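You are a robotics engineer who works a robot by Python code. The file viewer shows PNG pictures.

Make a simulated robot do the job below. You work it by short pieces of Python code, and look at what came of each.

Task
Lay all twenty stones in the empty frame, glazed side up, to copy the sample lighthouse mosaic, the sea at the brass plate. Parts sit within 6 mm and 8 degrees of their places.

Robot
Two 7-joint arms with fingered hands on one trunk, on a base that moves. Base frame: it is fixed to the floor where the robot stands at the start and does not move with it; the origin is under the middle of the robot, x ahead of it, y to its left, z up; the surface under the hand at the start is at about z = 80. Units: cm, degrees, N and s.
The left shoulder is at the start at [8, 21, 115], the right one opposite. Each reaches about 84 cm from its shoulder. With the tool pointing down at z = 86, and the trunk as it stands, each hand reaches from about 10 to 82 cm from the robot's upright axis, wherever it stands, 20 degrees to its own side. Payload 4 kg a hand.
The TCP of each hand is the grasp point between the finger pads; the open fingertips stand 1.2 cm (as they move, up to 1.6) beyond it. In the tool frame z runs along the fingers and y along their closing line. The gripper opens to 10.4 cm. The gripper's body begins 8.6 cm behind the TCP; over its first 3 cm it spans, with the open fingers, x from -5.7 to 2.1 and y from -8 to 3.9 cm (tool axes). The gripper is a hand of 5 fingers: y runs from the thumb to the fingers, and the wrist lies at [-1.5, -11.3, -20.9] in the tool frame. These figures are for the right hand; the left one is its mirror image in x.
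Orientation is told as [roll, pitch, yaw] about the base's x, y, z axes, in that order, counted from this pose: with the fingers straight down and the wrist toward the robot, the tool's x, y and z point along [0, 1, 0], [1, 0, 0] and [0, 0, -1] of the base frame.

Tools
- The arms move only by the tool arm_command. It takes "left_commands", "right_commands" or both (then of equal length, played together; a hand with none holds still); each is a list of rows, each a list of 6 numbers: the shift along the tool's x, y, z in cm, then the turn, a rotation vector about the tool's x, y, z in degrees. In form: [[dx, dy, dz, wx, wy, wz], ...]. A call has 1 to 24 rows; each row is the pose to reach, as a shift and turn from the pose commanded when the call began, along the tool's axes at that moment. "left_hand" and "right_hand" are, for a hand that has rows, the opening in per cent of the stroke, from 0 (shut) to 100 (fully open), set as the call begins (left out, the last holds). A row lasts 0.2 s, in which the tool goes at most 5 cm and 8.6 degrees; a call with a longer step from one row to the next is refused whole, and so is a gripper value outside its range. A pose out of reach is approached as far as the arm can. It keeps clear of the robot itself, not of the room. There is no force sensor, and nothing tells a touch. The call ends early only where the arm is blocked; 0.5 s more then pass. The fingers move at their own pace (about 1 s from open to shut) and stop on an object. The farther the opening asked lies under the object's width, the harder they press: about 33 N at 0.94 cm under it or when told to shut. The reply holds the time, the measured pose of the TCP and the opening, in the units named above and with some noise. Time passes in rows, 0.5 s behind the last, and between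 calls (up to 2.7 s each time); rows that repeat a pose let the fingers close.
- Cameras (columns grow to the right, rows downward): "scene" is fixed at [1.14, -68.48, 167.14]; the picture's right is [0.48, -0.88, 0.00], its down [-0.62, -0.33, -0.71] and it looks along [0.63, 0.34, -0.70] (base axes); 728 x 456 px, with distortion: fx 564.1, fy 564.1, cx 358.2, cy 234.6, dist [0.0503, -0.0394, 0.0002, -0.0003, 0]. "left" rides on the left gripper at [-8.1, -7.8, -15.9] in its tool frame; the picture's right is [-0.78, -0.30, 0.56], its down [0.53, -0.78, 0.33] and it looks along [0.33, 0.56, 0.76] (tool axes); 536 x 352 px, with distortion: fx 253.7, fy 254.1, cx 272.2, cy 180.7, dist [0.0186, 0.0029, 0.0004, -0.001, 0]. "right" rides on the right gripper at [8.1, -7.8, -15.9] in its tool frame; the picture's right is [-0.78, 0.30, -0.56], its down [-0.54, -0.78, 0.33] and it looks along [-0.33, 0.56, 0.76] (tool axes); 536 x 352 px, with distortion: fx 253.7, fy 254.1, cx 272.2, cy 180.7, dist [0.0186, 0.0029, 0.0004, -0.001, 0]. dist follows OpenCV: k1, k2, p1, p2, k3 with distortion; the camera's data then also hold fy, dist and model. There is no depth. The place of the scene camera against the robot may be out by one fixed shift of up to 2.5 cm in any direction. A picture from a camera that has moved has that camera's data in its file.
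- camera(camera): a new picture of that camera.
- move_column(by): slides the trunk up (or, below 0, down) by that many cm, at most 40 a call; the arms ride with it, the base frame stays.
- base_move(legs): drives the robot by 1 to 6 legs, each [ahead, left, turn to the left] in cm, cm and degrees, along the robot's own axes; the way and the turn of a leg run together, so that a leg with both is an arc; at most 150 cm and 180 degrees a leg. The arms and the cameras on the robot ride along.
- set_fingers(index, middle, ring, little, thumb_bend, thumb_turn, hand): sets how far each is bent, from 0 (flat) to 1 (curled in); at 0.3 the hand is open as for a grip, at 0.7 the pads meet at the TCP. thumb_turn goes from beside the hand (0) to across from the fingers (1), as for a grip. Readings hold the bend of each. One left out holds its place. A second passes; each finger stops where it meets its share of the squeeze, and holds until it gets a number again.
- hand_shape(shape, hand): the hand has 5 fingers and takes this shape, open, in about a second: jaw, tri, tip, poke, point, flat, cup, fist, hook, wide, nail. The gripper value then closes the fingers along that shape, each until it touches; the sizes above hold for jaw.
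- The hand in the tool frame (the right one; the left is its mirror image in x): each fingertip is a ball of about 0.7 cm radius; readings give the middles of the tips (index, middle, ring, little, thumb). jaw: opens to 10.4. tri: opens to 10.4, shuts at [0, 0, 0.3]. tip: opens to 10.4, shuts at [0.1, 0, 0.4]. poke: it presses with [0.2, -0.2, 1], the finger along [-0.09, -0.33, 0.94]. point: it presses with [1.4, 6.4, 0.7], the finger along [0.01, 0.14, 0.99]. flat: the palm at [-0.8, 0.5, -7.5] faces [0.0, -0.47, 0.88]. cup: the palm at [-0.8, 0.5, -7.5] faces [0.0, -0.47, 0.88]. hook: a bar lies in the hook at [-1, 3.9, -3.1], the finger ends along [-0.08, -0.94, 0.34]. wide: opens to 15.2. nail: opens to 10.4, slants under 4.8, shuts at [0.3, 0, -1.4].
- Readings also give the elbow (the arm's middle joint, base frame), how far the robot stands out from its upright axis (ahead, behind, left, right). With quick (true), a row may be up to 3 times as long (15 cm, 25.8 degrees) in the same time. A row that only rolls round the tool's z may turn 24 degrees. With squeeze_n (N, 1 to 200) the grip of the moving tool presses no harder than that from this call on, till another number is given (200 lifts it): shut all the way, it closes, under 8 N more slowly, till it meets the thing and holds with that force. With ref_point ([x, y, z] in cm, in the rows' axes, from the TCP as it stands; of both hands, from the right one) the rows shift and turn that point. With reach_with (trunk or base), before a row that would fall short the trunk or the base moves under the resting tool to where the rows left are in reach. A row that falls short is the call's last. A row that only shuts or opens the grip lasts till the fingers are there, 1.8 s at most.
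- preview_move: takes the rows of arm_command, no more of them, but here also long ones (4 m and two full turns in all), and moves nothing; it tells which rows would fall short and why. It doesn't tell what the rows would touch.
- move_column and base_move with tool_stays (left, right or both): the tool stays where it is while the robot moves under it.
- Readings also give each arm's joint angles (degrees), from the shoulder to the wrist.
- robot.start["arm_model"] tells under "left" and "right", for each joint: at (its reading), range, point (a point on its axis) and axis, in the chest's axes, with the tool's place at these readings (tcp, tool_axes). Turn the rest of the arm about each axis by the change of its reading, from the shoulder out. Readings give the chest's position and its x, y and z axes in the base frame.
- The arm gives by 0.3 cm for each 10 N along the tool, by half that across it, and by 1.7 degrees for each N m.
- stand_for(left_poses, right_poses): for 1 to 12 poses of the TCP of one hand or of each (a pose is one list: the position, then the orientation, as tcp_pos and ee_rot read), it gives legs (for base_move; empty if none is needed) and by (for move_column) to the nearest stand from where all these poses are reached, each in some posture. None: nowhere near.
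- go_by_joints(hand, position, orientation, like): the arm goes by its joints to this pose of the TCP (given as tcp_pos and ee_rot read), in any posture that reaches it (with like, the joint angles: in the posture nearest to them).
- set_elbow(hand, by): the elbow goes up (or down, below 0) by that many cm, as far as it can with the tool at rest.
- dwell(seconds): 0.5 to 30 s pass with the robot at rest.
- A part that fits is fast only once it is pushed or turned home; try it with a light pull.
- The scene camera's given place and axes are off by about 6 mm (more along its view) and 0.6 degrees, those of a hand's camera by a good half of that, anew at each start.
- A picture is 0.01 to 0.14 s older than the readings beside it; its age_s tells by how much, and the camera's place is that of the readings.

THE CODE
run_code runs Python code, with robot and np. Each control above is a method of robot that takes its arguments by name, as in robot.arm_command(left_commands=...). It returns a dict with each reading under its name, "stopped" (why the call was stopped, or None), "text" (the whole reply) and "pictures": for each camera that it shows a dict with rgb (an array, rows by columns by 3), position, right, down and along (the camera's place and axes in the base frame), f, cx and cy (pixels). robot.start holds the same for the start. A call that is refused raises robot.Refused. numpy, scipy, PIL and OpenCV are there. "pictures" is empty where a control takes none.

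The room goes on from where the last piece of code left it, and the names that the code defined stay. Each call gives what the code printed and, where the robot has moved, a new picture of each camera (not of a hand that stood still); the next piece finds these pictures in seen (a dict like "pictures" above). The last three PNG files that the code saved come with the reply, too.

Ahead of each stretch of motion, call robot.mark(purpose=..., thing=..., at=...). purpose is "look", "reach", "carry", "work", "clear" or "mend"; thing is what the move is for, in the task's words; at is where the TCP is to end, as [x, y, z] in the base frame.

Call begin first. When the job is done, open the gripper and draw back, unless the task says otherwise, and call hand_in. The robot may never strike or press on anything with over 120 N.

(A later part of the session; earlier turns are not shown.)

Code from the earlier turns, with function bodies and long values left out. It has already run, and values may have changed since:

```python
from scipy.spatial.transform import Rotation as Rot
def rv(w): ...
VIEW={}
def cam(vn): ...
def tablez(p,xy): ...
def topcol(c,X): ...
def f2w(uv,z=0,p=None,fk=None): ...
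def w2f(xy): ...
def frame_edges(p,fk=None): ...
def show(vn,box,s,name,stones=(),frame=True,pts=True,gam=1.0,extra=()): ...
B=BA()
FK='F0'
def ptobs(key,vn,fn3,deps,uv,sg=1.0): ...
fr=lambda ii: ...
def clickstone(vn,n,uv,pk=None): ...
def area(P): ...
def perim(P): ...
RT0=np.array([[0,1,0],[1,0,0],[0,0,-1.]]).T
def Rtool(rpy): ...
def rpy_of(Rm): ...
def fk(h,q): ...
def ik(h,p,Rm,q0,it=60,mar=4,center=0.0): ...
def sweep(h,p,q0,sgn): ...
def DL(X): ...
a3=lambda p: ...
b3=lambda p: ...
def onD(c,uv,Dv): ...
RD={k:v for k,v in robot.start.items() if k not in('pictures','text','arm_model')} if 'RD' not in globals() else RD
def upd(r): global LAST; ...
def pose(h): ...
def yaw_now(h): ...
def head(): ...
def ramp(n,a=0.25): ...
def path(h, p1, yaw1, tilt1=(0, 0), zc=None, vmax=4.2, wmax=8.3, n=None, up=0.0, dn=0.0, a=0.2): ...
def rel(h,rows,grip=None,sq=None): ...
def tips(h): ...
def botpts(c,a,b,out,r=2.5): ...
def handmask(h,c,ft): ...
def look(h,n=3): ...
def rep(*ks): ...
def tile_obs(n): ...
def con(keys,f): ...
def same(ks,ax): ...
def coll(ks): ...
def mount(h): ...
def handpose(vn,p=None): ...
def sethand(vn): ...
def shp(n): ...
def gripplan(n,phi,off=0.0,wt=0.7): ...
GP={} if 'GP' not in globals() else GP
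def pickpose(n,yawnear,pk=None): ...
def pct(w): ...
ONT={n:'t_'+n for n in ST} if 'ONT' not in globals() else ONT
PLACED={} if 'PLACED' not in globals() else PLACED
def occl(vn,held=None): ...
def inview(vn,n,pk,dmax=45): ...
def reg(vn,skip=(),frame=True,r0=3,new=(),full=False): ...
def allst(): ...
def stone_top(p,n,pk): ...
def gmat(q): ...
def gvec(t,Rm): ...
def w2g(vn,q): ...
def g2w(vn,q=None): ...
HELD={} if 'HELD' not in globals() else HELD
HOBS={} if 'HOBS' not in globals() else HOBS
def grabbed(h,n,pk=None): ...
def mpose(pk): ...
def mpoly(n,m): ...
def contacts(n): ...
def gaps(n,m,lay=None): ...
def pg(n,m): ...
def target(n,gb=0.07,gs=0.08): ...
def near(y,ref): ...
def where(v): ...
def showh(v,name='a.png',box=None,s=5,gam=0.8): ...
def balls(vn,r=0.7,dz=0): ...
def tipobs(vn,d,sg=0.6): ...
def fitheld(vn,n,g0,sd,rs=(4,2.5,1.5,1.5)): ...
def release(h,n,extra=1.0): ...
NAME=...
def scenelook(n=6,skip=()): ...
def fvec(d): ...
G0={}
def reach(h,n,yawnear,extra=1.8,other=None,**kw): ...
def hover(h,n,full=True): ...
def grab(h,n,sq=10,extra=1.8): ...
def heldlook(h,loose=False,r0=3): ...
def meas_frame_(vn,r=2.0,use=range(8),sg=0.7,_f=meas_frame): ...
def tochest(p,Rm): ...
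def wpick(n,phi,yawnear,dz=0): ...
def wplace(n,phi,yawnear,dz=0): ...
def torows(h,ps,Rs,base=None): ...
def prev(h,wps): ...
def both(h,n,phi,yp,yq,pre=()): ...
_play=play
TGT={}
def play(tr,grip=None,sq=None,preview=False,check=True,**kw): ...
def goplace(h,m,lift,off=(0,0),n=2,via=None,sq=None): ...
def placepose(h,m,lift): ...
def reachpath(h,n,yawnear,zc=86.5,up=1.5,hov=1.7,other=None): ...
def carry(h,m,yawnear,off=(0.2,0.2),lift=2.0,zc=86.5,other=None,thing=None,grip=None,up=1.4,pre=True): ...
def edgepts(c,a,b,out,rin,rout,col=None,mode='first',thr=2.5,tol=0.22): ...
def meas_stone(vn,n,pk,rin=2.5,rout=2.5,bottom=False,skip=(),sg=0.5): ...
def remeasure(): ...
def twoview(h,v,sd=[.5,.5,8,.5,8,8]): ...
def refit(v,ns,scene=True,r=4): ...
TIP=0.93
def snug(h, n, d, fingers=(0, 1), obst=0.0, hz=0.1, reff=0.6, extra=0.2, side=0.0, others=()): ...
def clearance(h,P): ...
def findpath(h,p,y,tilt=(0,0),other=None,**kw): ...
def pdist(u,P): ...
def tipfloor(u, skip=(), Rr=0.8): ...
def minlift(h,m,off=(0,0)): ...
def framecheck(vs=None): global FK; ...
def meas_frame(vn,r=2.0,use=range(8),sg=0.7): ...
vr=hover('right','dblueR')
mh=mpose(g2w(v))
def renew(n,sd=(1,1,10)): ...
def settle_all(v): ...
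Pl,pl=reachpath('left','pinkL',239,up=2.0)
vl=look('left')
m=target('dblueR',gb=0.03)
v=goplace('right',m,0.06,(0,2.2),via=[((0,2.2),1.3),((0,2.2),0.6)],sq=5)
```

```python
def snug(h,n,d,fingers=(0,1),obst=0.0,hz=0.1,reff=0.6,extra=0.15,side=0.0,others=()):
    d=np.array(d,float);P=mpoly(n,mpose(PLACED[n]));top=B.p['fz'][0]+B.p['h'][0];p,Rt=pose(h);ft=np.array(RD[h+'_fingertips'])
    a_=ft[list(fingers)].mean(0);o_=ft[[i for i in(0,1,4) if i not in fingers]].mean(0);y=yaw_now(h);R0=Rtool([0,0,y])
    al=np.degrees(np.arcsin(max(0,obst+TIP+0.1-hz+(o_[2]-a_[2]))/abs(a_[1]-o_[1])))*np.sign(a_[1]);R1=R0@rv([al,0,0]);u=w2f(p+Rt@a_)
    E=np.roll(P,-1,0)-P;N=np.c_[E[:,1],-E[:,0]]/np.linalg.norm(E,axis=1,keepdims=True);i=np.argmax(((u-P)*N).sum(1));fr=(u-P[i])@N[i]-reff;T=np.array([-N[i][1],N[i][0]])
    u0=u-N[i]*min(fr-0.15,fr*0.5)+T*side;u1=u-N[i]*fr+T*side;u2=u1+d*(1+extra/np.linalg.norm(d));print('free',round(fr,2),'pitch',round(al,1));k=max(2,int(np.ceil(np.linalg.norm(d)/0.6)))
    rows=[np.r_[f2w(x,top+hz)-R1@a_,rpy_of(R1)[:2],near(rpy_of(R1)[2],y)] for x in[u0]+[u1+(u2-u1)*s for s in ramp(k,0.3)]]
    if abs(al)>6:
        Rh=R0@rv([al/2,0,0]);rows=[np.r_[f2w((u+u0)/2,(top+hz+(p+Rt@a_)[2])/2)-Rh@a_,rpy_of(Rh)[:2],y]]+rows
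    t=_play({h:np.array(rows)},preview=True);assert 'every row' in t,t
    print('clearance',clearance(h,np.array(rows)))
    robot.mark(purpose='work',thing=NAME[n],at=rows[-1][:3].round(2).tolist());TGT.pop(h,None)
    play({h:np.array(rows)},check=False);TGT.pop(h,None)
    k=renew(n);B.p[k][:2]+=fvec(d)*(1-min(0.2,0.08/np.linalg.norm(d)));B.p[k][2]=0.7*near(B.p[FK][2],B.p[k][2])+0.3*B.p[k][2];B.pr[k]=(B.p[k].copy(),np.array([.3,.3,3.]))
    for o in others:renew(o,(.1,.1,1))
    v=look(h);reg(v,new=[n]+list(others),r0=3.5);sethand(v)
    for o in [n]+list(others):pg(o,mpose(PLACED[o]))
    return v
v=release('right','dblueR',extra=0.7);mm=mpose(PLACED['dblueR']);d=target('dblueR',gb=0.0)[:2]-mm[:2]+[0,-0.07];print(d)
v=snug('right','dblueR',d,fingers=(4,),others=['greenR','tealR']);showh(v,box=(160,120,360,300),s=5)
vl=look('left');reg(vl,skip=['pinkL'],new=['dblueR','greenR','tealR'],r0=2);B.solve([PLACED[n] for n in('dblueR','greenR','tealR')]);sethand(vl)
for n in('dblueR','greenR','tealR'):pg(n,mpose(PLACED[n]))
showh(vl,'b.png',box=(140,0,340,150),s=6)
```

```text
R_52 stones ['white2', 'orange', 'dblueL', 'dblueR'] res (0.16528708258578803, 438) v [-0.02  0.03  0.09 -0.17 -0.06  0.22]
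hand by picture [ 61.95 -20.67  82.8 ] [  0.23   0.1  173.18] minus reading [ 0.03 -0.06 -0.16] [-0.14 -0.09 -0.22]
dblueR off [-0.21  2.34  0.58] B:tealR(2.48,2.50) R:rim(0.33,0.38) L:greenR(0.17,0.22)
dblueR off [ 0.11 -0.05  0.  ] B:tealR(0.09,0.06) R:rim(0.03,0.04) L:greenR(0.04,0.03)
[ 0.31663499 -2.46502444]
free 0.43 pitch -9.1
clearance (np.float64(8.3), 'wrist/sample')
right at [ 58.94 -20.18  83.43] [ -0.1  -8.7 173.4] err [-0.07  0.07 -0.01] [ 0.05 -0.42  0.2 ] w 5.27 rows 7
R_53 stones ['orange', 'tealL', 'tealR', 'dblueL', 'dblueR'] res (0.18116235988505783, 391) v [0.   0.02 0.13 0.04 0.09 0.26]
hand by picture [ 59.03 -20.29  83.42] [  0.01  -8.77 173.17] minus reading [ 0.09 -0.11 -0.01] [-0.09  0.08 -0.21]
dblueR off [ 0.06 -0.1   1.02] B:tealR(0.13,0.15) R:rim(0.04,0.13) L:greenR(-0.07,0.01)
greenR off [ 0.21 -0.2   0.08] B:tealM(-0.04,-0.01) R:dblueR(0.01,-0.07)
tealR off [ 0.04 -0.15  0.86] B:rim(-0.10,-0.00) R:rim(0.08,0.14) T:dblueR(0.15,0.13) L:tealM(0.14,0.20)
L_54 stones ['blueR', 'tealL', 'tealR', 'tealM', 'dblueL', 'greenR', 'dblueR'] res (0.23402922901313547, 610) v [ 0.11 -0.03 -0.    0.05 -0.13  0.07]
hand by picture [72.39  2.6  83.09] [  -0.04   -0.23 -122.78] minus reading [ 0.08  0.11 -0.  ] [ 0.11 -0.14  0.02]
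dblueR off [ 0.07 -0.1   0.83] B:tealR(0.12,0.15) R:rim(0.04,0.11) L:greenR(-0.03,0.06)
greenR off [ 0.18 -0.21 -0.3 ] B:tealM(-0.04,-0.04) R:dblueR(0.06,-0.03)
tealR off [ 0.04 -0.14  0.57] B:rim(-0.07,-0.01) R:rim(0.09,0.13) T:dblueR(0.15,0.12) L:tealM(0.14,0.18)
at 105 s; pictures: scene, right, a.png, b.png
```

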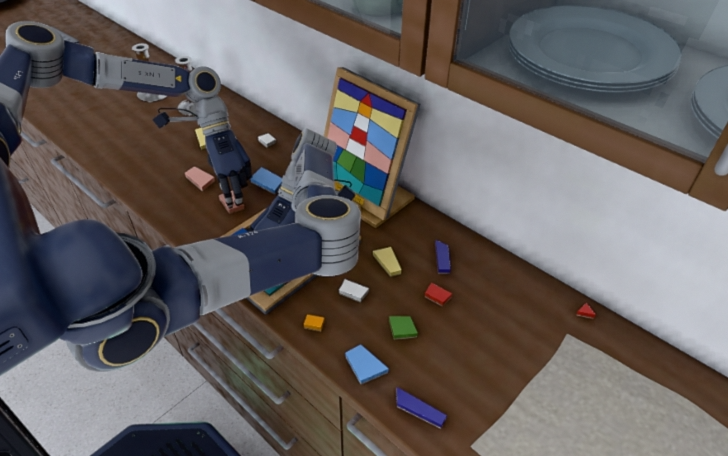

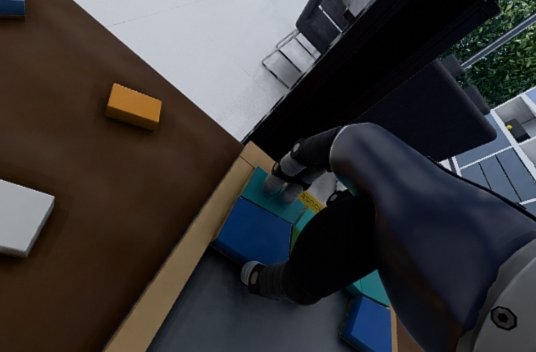

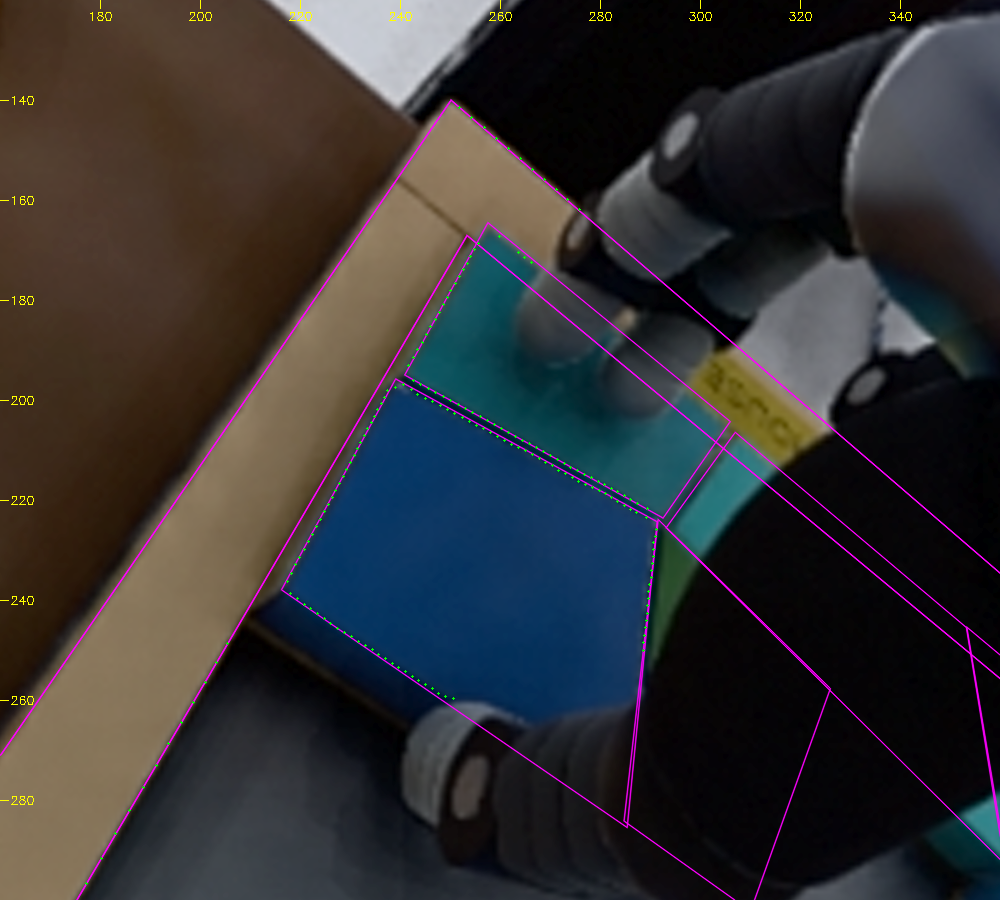

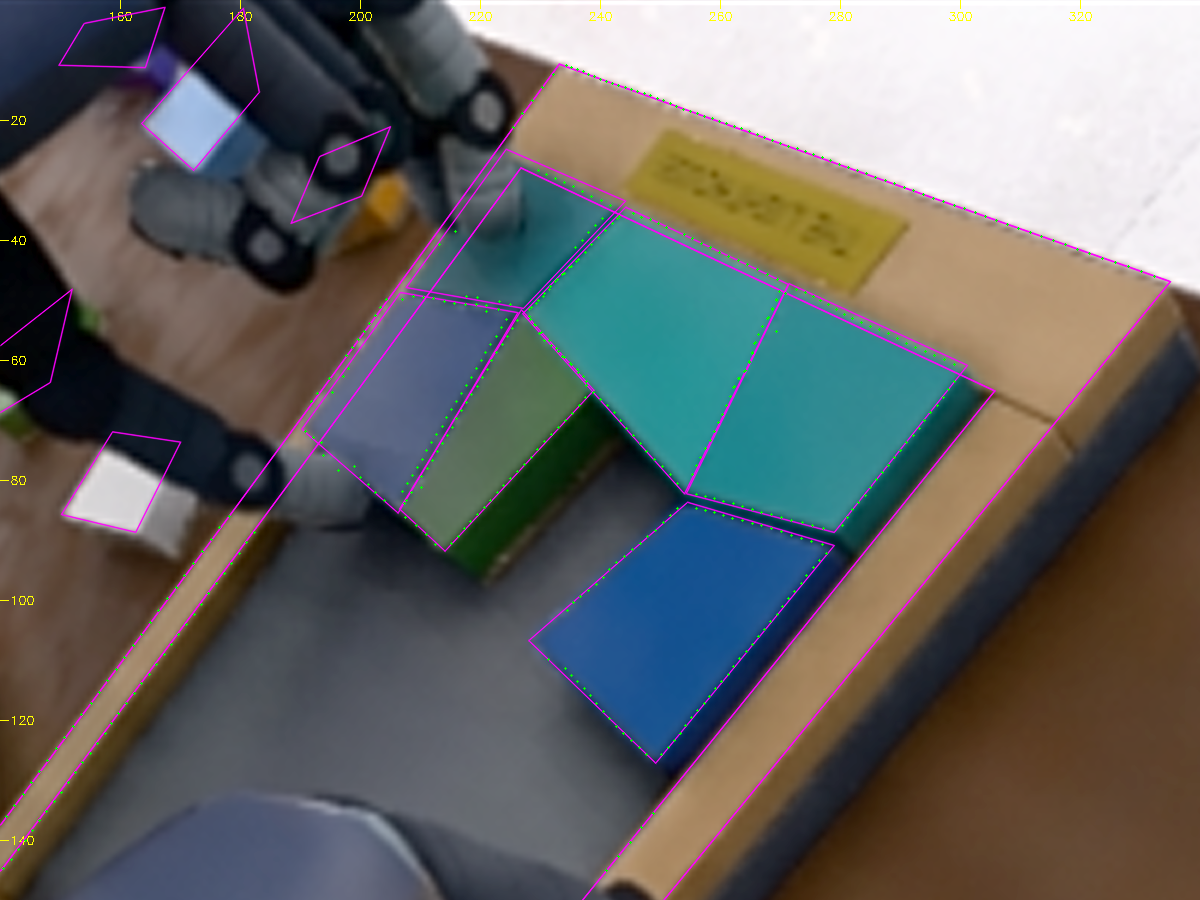

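```python
sethand(v)
GP['greenL']=gripplan('greenL',270)
both('right','greenL',270,130,161)
v=reach('right','greenL',130,up=1.8);print(RD['right_joint angles']);showh(v,box=(140,140,340,320),s=4)
```

```text
hand by picture [ 59.03 -20.29  83.42] [  0.01  -8.77 173.17] minus reading [ 0.09 -0.11 -0.01] [-0.09  0.08 -0.21]
greenL finger edge spans [-2.4  1.9] thumb edge [-1.6  2.3] width 4.07 phi 264.7
greenL 270 [ 60. -47.  81. 130.] [ 62. -12.  83. 160.] rows->wp {1: 0, 2: 1, 3: 2, 4: 3, 5: 4} every row is in reach
r
path variant 1 0 clearance (np.float64(10.8), 'wrist/sample')
right at [ 59.85 -46.61  83.08] [  0.   -0.1 130.3] err [-0.16  0.18 -0.07] [0.08 0.06 0.17] w 5.84 rows 9
R_55 stones ['greenL', 'blueL', 'yellowL', 'orange', 'indigoR', 'tealR'] res (0.3166734004889621, 510) v [-0.12  0.09  0.02  0.08  0.    0.08]
full (0.13635990668561135, 24013)
hand by picture [ 59.79 -46.86  83.1 ] [ -0.05  -0.16 130.4 ] minus reading [-0.06 -0.25  0.02] [0.08 0.01 0.1 ]
to go [ 0.22  0.09 -1.62] -0.0
[38.3, 82.7, -102.2, 41.2, 117.4, -105.7, -141.1]
at 107 s; pictures: scene, right, a.png
```

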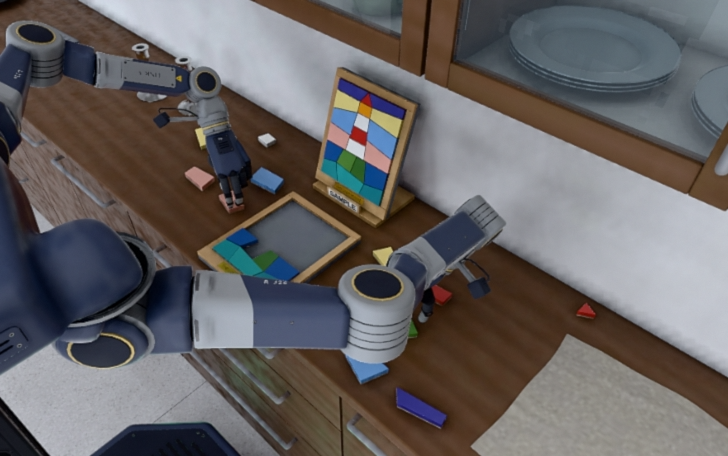

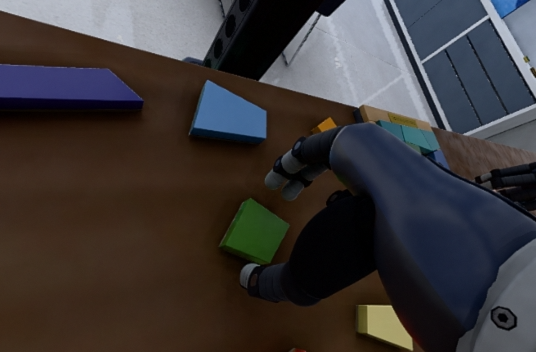

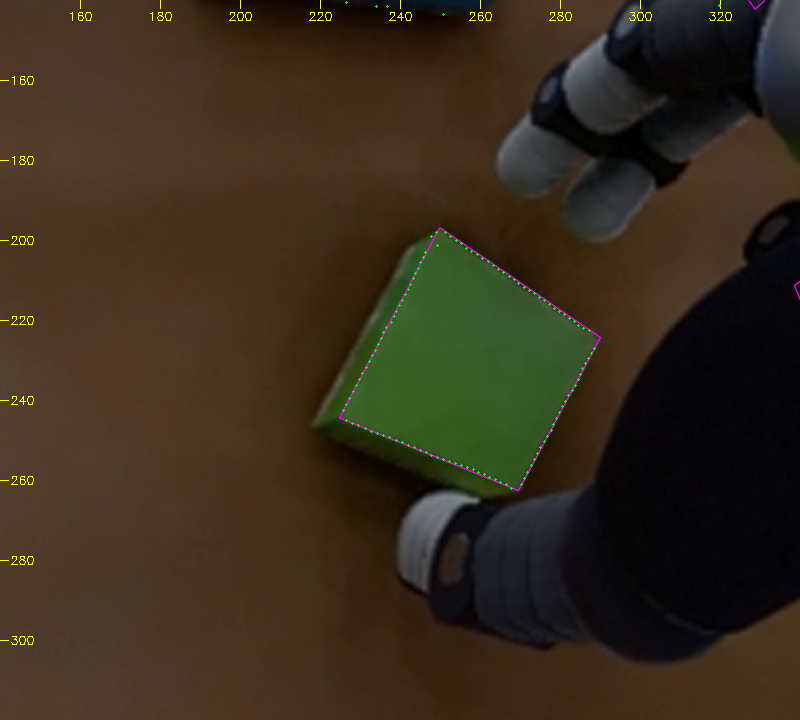

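```python
PITCH={'left':0.,'right':0.}
def placepose(h,m,lift):
    n,q,_=HELD[h];q=q.copy()
    if np.hypot(q[4],q[5])<2.0:q[4:]=0
    a,A=gmat(q);Rw=rv([0,0,m[2]+B.p[FK][2]]);RH=Rw@A.T
    c=f2w(m[:2],B.p['fz'][0]+B.p['h'][0]+lift);t=c-RH@a;al=PITCH[h]
    if al:
        Rt=RH@RT0;piv=c-np.sign(al)*Rt[:,1]*GP[n]['w']/2-[0,0,B.p['h'][0]];Q=rv(Rt[:,0]*al);t=piv+Q@(t-piv);RH=Q@RH
    return t,Rot.from_matrix(RH).as_euler('xyz',degrees=True)
def heldm(v):
    q=g2w(v);up=gmat(q)[1][:,2];b=np.array([q[0],q[1],q[3]])-B.p['h'][0]*up;return mpose(np.r_[b[:2],q[2]]),b,q
def where(v):
    h=VIEW[v]['name'];n=HELD[h][0];m,b,q=heldm(v);pg(n,m);X,up=stone_top(B.p,n,'g_'+v)
    print('  underside corners over floor',(X[:,2]-B.p['h'][0]*up[2]-B.p['fz'][0]).round(2),'tips over their floor',[round(t[2]-B.p['fz'][0]-tipfloor(w2f(t)),2) for t in tips(h)[[0,1,4]]]);return m
def release(h,n,extra=0.8):
    robot.mark(purpose='clear',thing=NAME.get(n,n),at=(pose(h)[0]+[0,0,3]).round(2).tolist())
    mm,b,q=heldm(HELD[h][2]);r=rel(h,[[0]*6],grip=pct(GP[n]['w']+extra));HELD.pop(h);PITCH[h]=0.
    B.add('p_'+n,[b[0],b[1],q[2]],[.6,.6,8]);PLACED[n]='p_'+n
    v=look(h);reg(v,new=[n],r0=4.5);sethand(v);pg(n,mpose('p_'+n));return v
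DEPTH=0.22
v=grab('right','greenL');showh(v,'b.png',box=(170,160,330,310),s=4)
assert RD['right_grip_width']>GP['greenL']['w']-0.9
m=target('greenL',gb=0.3);PITCH['right']=-9.;print('minlift',minlift('right',m))
v=carry('right',m,161,off=(0,0.05),lift=2.7,zc=87);print(RD['right_joint angles']);showh(v,box=(120,110,380,330),s=5)
```

```text
right at [ 60.07 -46.72  81.82] [  0.   -0.2 130.4] err [0.13 0.08 0.28] [0.15 0.13 0.05] w 5.84 rows 2
width 3.37 of 4.07 [[0.82, 2.35, 0.39], [-0.85, 2.23, 0.47], [0.11, -2.71, 0.28]]
R_56 stones ['blueL', 'orange', 'indigoR', 'tealR', 'greenR'] res (0.2164985761860937, 412) v [-0.02  0.03 -0.06  0.18 -0.2   0.07]
held greenL [-0.04 -0.03 93.39 -0.12 -0.06  0.48] change [-0.2   0.06 -1.87 -0.02  0.17  0.16] sd [0.01 0.01 0.21 0.02 0.18 0.18] [  0.24 106.  ]
hand by picture [ 59.97 -46.85  81.52] [  0.23  -0.32 130.43] minus reading [-0.13 -0.14 -0.28] [0.02 0.31 0.04]
tip centres under top [0.28 0.36 0.2 ]
greenL off [ 0.1   0.14 -0.18] B:tealM(0.30,0.30) R:greenR(0.21,0.22) L:dblueL(0.20,0.23)
minlift [1.16 1.25 0.54]
path variant 1 0 clearance (np.float64(9.9), 'wrist/sample')
right at [ 62.34 -12.18  85.14] [  0.1  -8.6 161.8] err [0.12 0.23 0.09] [-0.22 -0.35 -0.17] w 3.41 rows 15
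held greenL [-0.11 -0.05 93.1  -0.16  0.7   1.12] change [-0.07 -0.02 -0.29 -0.04  0.76  0.64] sd [0.02 0.01 0.28 0.03 0.37 0.33] [ 0.43 97.  ]
R_57 stones ['tealR', 'tealM', 'greenR', 'dblueR'] res (0.587359148910683, 641) v [-0.04  0.01 -0.04  0.22  0.05  0.06]
hand by picture [ 62.3  -12.28  85.19] [  0.22  -8.74 161.89] minus reading [-0.04 -0.1   0.05] [-0.07  0.17  0.11]
greenL off [-0.05  0.31 -0.5 ] B:tealM(0.46,0.44) R:greenR(0.40,0.38) L:dblueL(0.02,0.03)
  underside corners over floor [2.66 2.78 2.21 2.18] tips over their floor [np.float64(1.62), np.float64(1.59), np.float64(2.29)]
[-6.3, 81.5, -97.6, 37.9, 125.0, -108.9, -128.9]
at 113 s; pictures: scene, right, b.png, a.png
```

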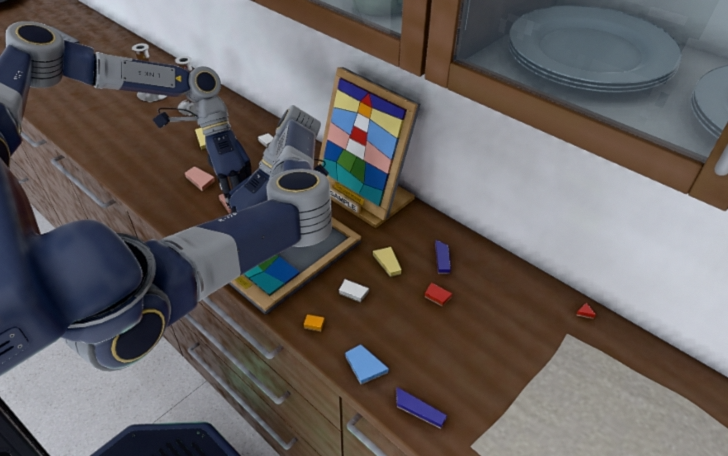

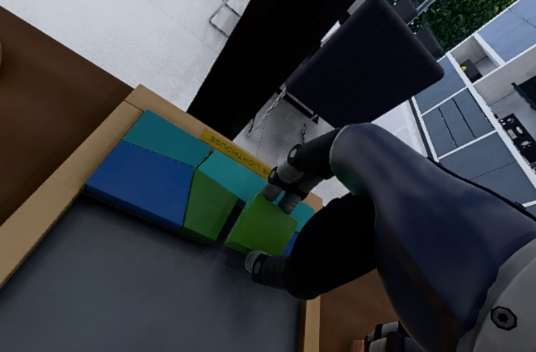

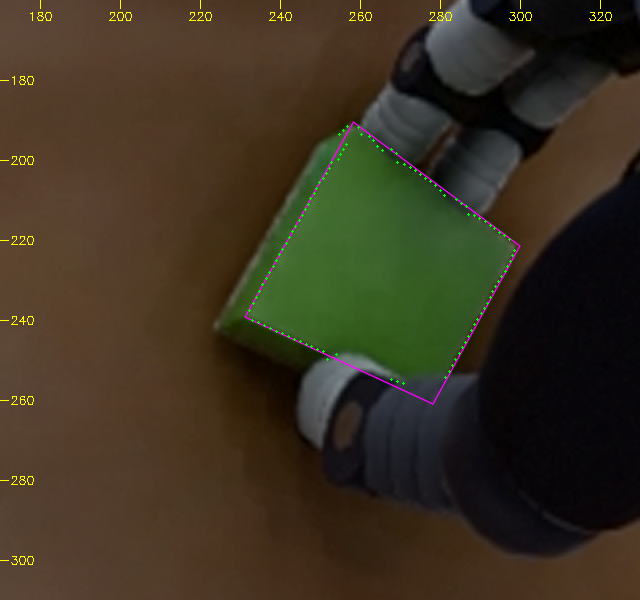

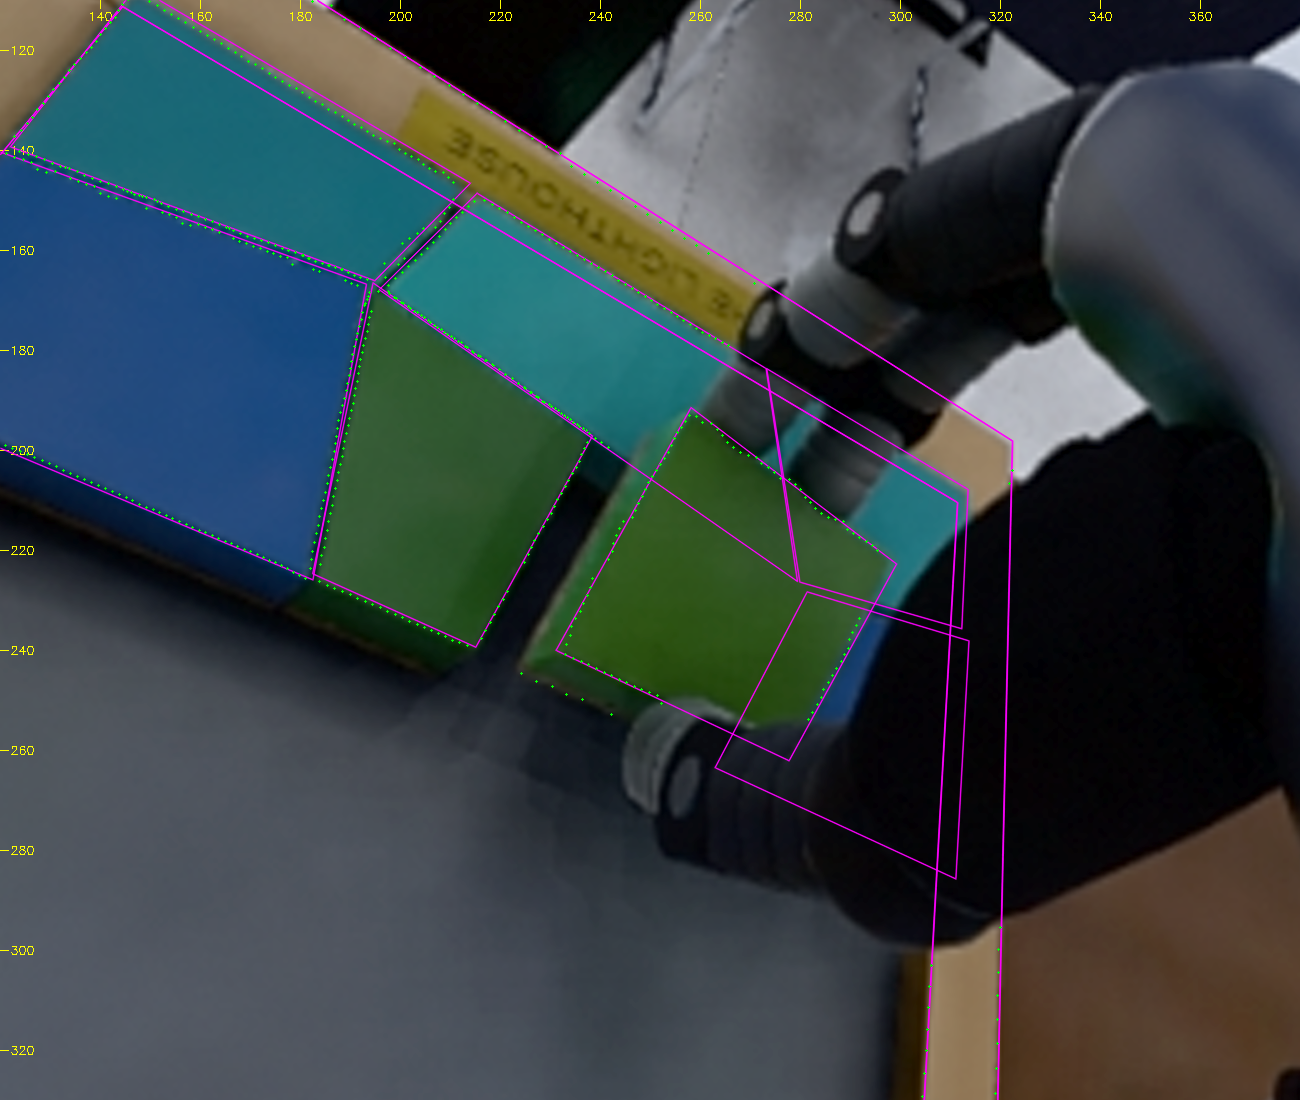

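```python
B.solve([PLACED[n] for n in PLACED]+['v_'+v]);sethand(v);m=target('greenL',gb=0.3)
v=goplace('right',m,1.95,sq=6)
def side(h2,h,v):
    n=HELD[h][0];v2=look(h2);occl(v2,(n,'g_'+v));reg(v2,skip=list(ONT));sethand(v2);return v2
vl=side('left','right',v);show(vl,(160,0,330,130),7,'b.png',allst()+[('greenL','g_'+v)]);showh(v,box=(180,150,340,290),s=6)
```

```text
hand by picture [ 62.35 -12.28  85.24] [  0.26  -8.78 161.84] minus reading [ 0.01 -0.1   0.1 ] [-0.1   0.22  0.07]
greenL off [ 0.06  0.14 -0.2 ] B:tealM(0.30,0.30) R:greenR(0.19,0.18) L:dblueL(0.17,0.20)
right at [ 62.13 -12.26  84.51] [ -0.1  -9.  161.9] err [-0.03  0.06  0.1 ] [ 0.09 -0.03 -0.38] w 3.49 rows 2
held greenL [-0.09 -0.04 93.04 -0.17  0.86  1.04] change [ 0.02  0.01 -0.06 -0.05  0.92  0.56] sd [0.02 0.01 0.27 0.03 0.36 0.32] [ 0.42 99.  ]
R_58 stones ['tealR', 'tealM', 'greenR', 'dblueR'] res (0.31360556025058733, 624) v [ 0.08  0.13 -0.2   0.19  0.17  0.11]
hand by picture [ 62.34 -12.36  84.54] [ -0.18  -9.16 161.85] minus reading [ 0.21 -0.1   0.03] [ 0.13  0.13 -0.06]
greenL off [ 0.02  0.33 -0.62] B:tealM(0.49,0.46) R:greenR(0.27,0.23) L:dblueL(0.08,0.08)
  underside corners over floor [2.03 2.13 1.53 1.51] tips over their floor [np.float64(1.18), np.float64(0.92), np.float64(1.62)]
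L_59 stones ['tealL', 'tealR', 'tealM', 'dblueL', 'dblueR'] res (0.2428781200236275, 342) v [ 0.03  0.04 -0.03 -0.03 -0.08  0.06]
hand by picture [72.39  2.62 83.13] [   0.03   -0.28 -122.75] minus reading [0.02 0.09 0.01] [ 0.03 -0.17  0.05]
at 115 s; pictures: scene, right, b.png, a.png
```

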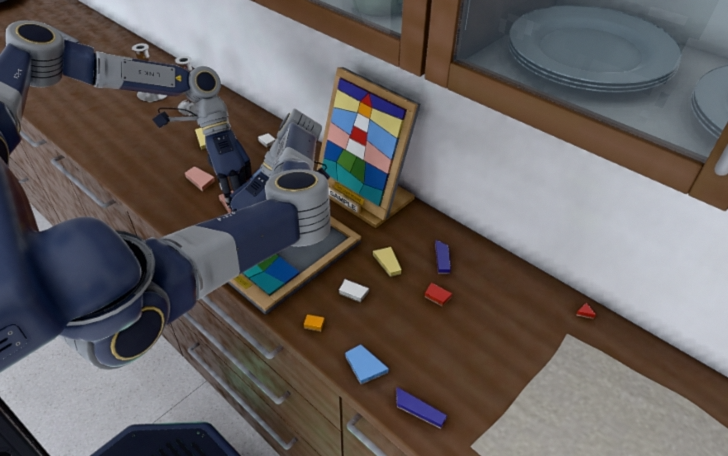

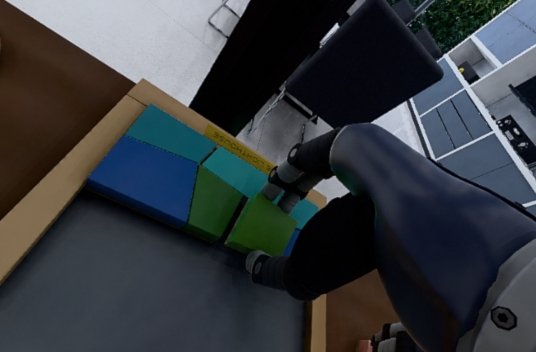

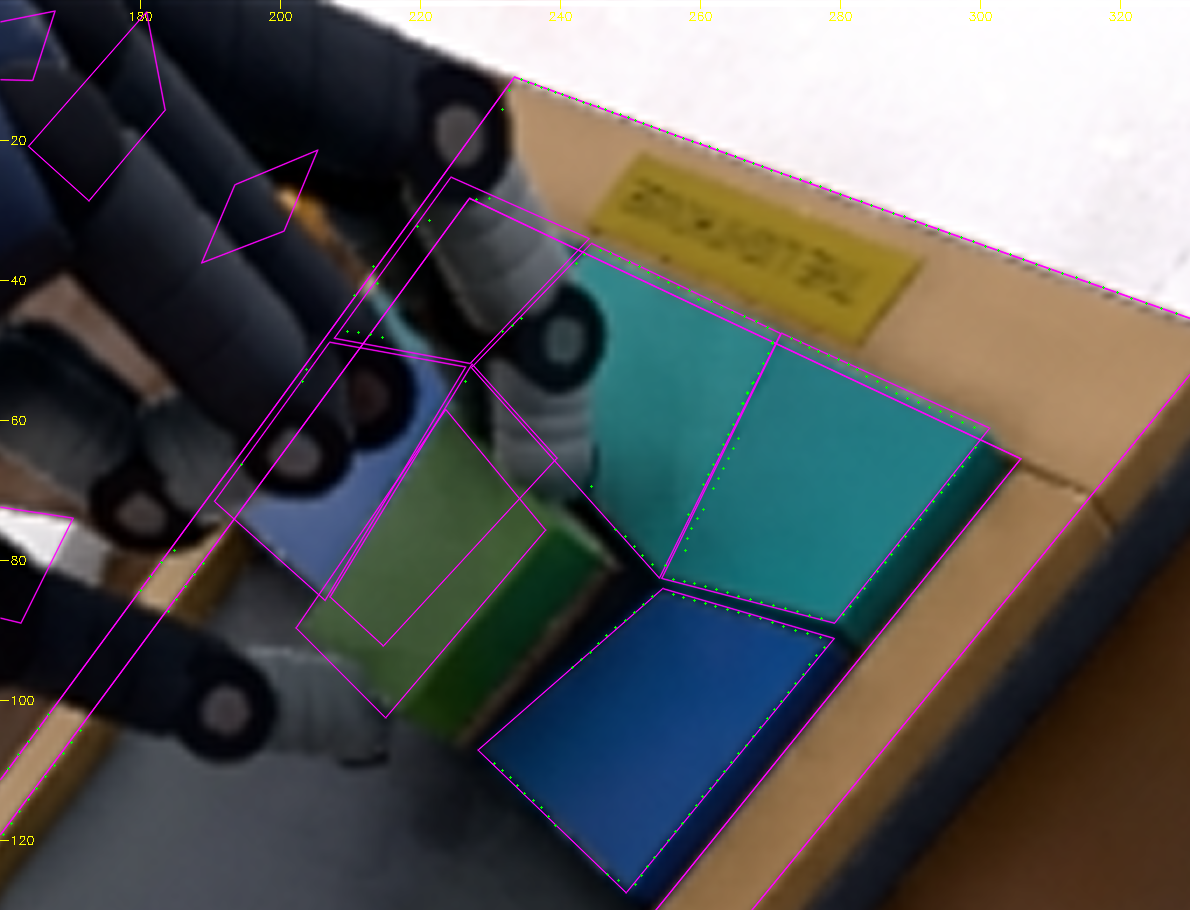

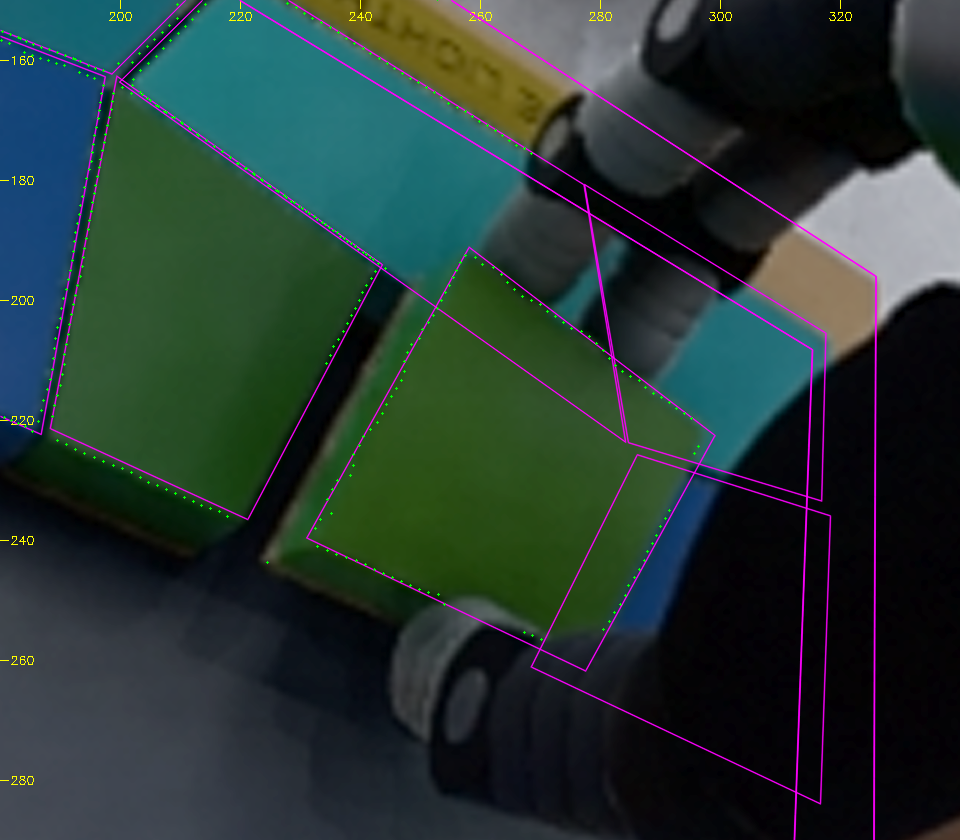

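```python
pk='g_'+v;n='greenL';B.pr[pk]=(B.p[pk].copy(),np.array([.3,.3,4,.3,4,4.]));occl(vl);c=VIEW[v];c['mask']=handmask('right',c,c['ft'],(4,))
for r_ in(2.5,1.5,1.5):
    meas_stone(v,n,pk,r_,r_,bottom=True);meas_stone(vl,n,pk,r_,r_,bottom=True);res=B.solve([pk],[(v,n,pk),(vl,n,pk)])
print(B.p[pk].round(2),B.sd[pk].round(2),res)
X,up=stone_top(B.p,n,pk);show(vl,(180,30,290,130),10,'b.png',allst()+[(n,pk)],extra=[X-1.3*up],gam=.7);show(v,(0,60,360,352),4,'a.png',allst()+[(n,pk)],extra=[X-1.3*up],gam=.7)
HOBS[(v,n,pk)]=B.obs.pop((v,n,pk));B.obs.pop((vl,n,pk));HELD['right']=(n,B.p[pk].copy(),v);where(v)
for k in B.obs:
    if k[0]==v:r_=B.obs[k][0](B.p);print(k,len(r_),np.median(r_).round(2),np.median(np.abs(r_)).round(2))
```

```text
[-0.06 -0.08 93.93 -0.22  2.08  1.37] [0.01 0.01 0.27 0.01 0.24 0.32] (0.31936982102680006, 163)
greenL off [0.02 0.3  0.37] B:tealM(0.42,0.46) R:greenR(0.24,0.28) L:dblueL(0.06,0.13)
  underside corners over floor [1.93 2.11 1.54 1.45] tips over their floor [np.float64(1.18), np.float64(0.92), np.float64(1.62)]
('R_58', 'tealR', 'p_tealR++') 136 -0.04 0.22
('R_58', 'tealM', 'p_tealM++') 85 -0.36 0.36
('R_58', 'greenR', 'p_greenR++') 102 0.06 0.13
('R_58', 'dblueR', 'p_dblueR+') 192 -0.19 0.27
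('R_58', 'frame', 'F0') 109 -0.03 0.13
at 115 s; pictures: b.png, a.png
```

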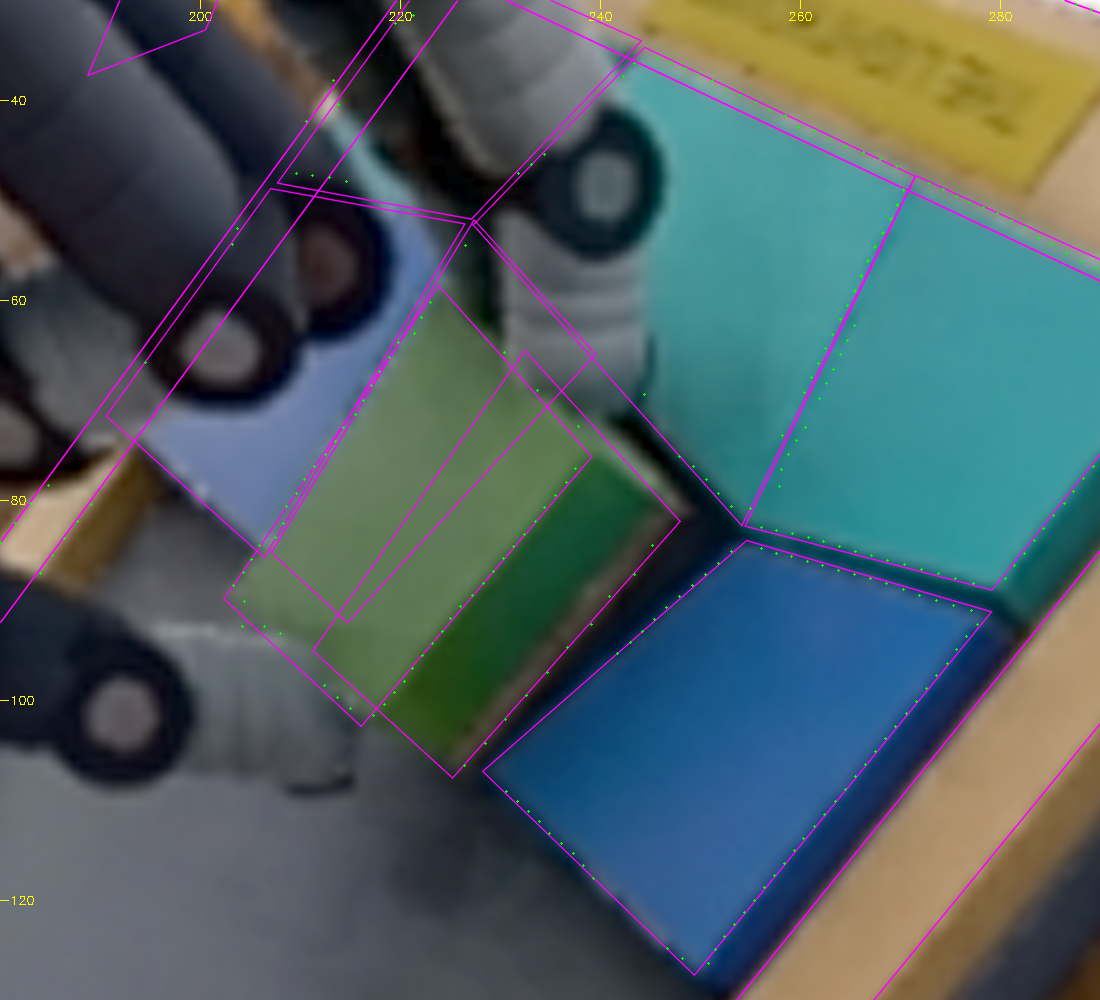

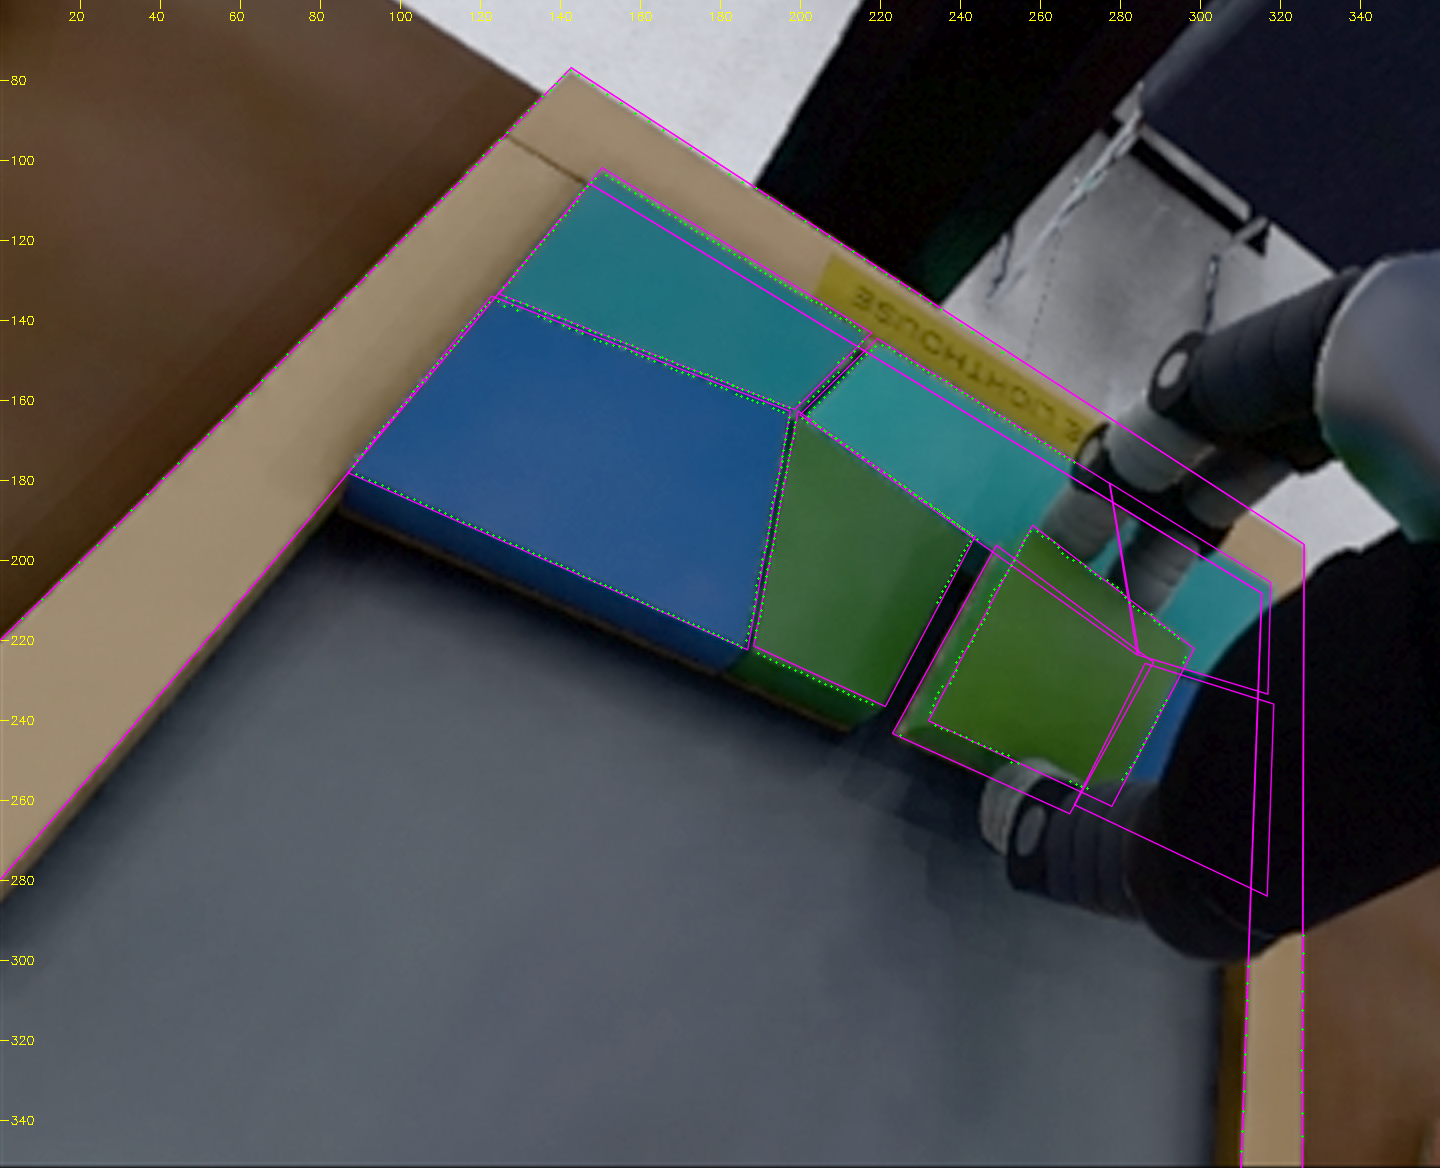

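```python
G0['right'][3:]=[-0.2,1.4,1.1];HELD['right'][1][4:]=[1.4,1.1]
m=target('greenL',gb=0.3);ml=minlift('right',m).max();print(ml)
v=goplace('right',m,ml+0.02);showh(v,box=(180,150,340,290),s=6)
vl=side('left','right',v);X,up=stone_top(B.p,'greenL','g_'+v);show(vl,(180,30,290,130),8,'b.png',allst()+[('greenL','g_'+v)],extra=[X-1.3*up],gam=.7,pts=False)
```

```text
greenL off [ 0.06  0.14 -0.2 ] B:tealM(0.30,0.30) R:greenR(0.19,0.18) L:dblueL(0.17,0.20)
1.18
right at [ 62.09 -12.35  83.5 ] [ -0.2  -9.  161.9] err [-0.08  0.06 -0.15] [ 0.19 -0.06  0.43] w 3.5 rows 2
held greenL [-0.04 -0.1  94.69 -0.23  2.11  1.47] change [ 0.02 -0.03  0.76 -0.03  0.71  0.37] sd [0.02 0.01 0.28 0.03 0.33 0.31] [ 0.21 92.  ]
R_60 stones ['tealR', 'tealM', 'greenR', 'dblueR'] res (0.35341965066371506, 617) v [-0.06  0.2  -0.08  0.1  -0.03  0.09]
hand by picture [ 62.21 -12.44  83.53] [ -0.1   -9.   161.84] minus reading [ 0.12 -0.09  0.03] [-0.09  0.03 -0.04]
greenL off [0.1  0.18 1.13] B:tealM(0.29,0.39) R:greenR(0.12,0.21) L:dblueL(0.15,0.27)
  underside corners over floor [0.9  1.09 0.53 0.44] tips over their floor [np.float64(0.13), np.float64(-0.04), np.float64(0.61)]
L_61 stones ['tealL', 'tealR', 'tealM', 'dblueL', 'dblueR'] res (0.1790411713566769, 266) v [ 0.05  0.03 -0.01 -0.04 -0.03  0.05]
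hand by picture [72.4   2.65 83.1 ] [  -0.     -0.22 -122.73] minus reading [-0.    0.12 -0.03] [ 0.1  -0.18  0.07]
at 115 s; pictures: scene, right, a.png, b.png
```

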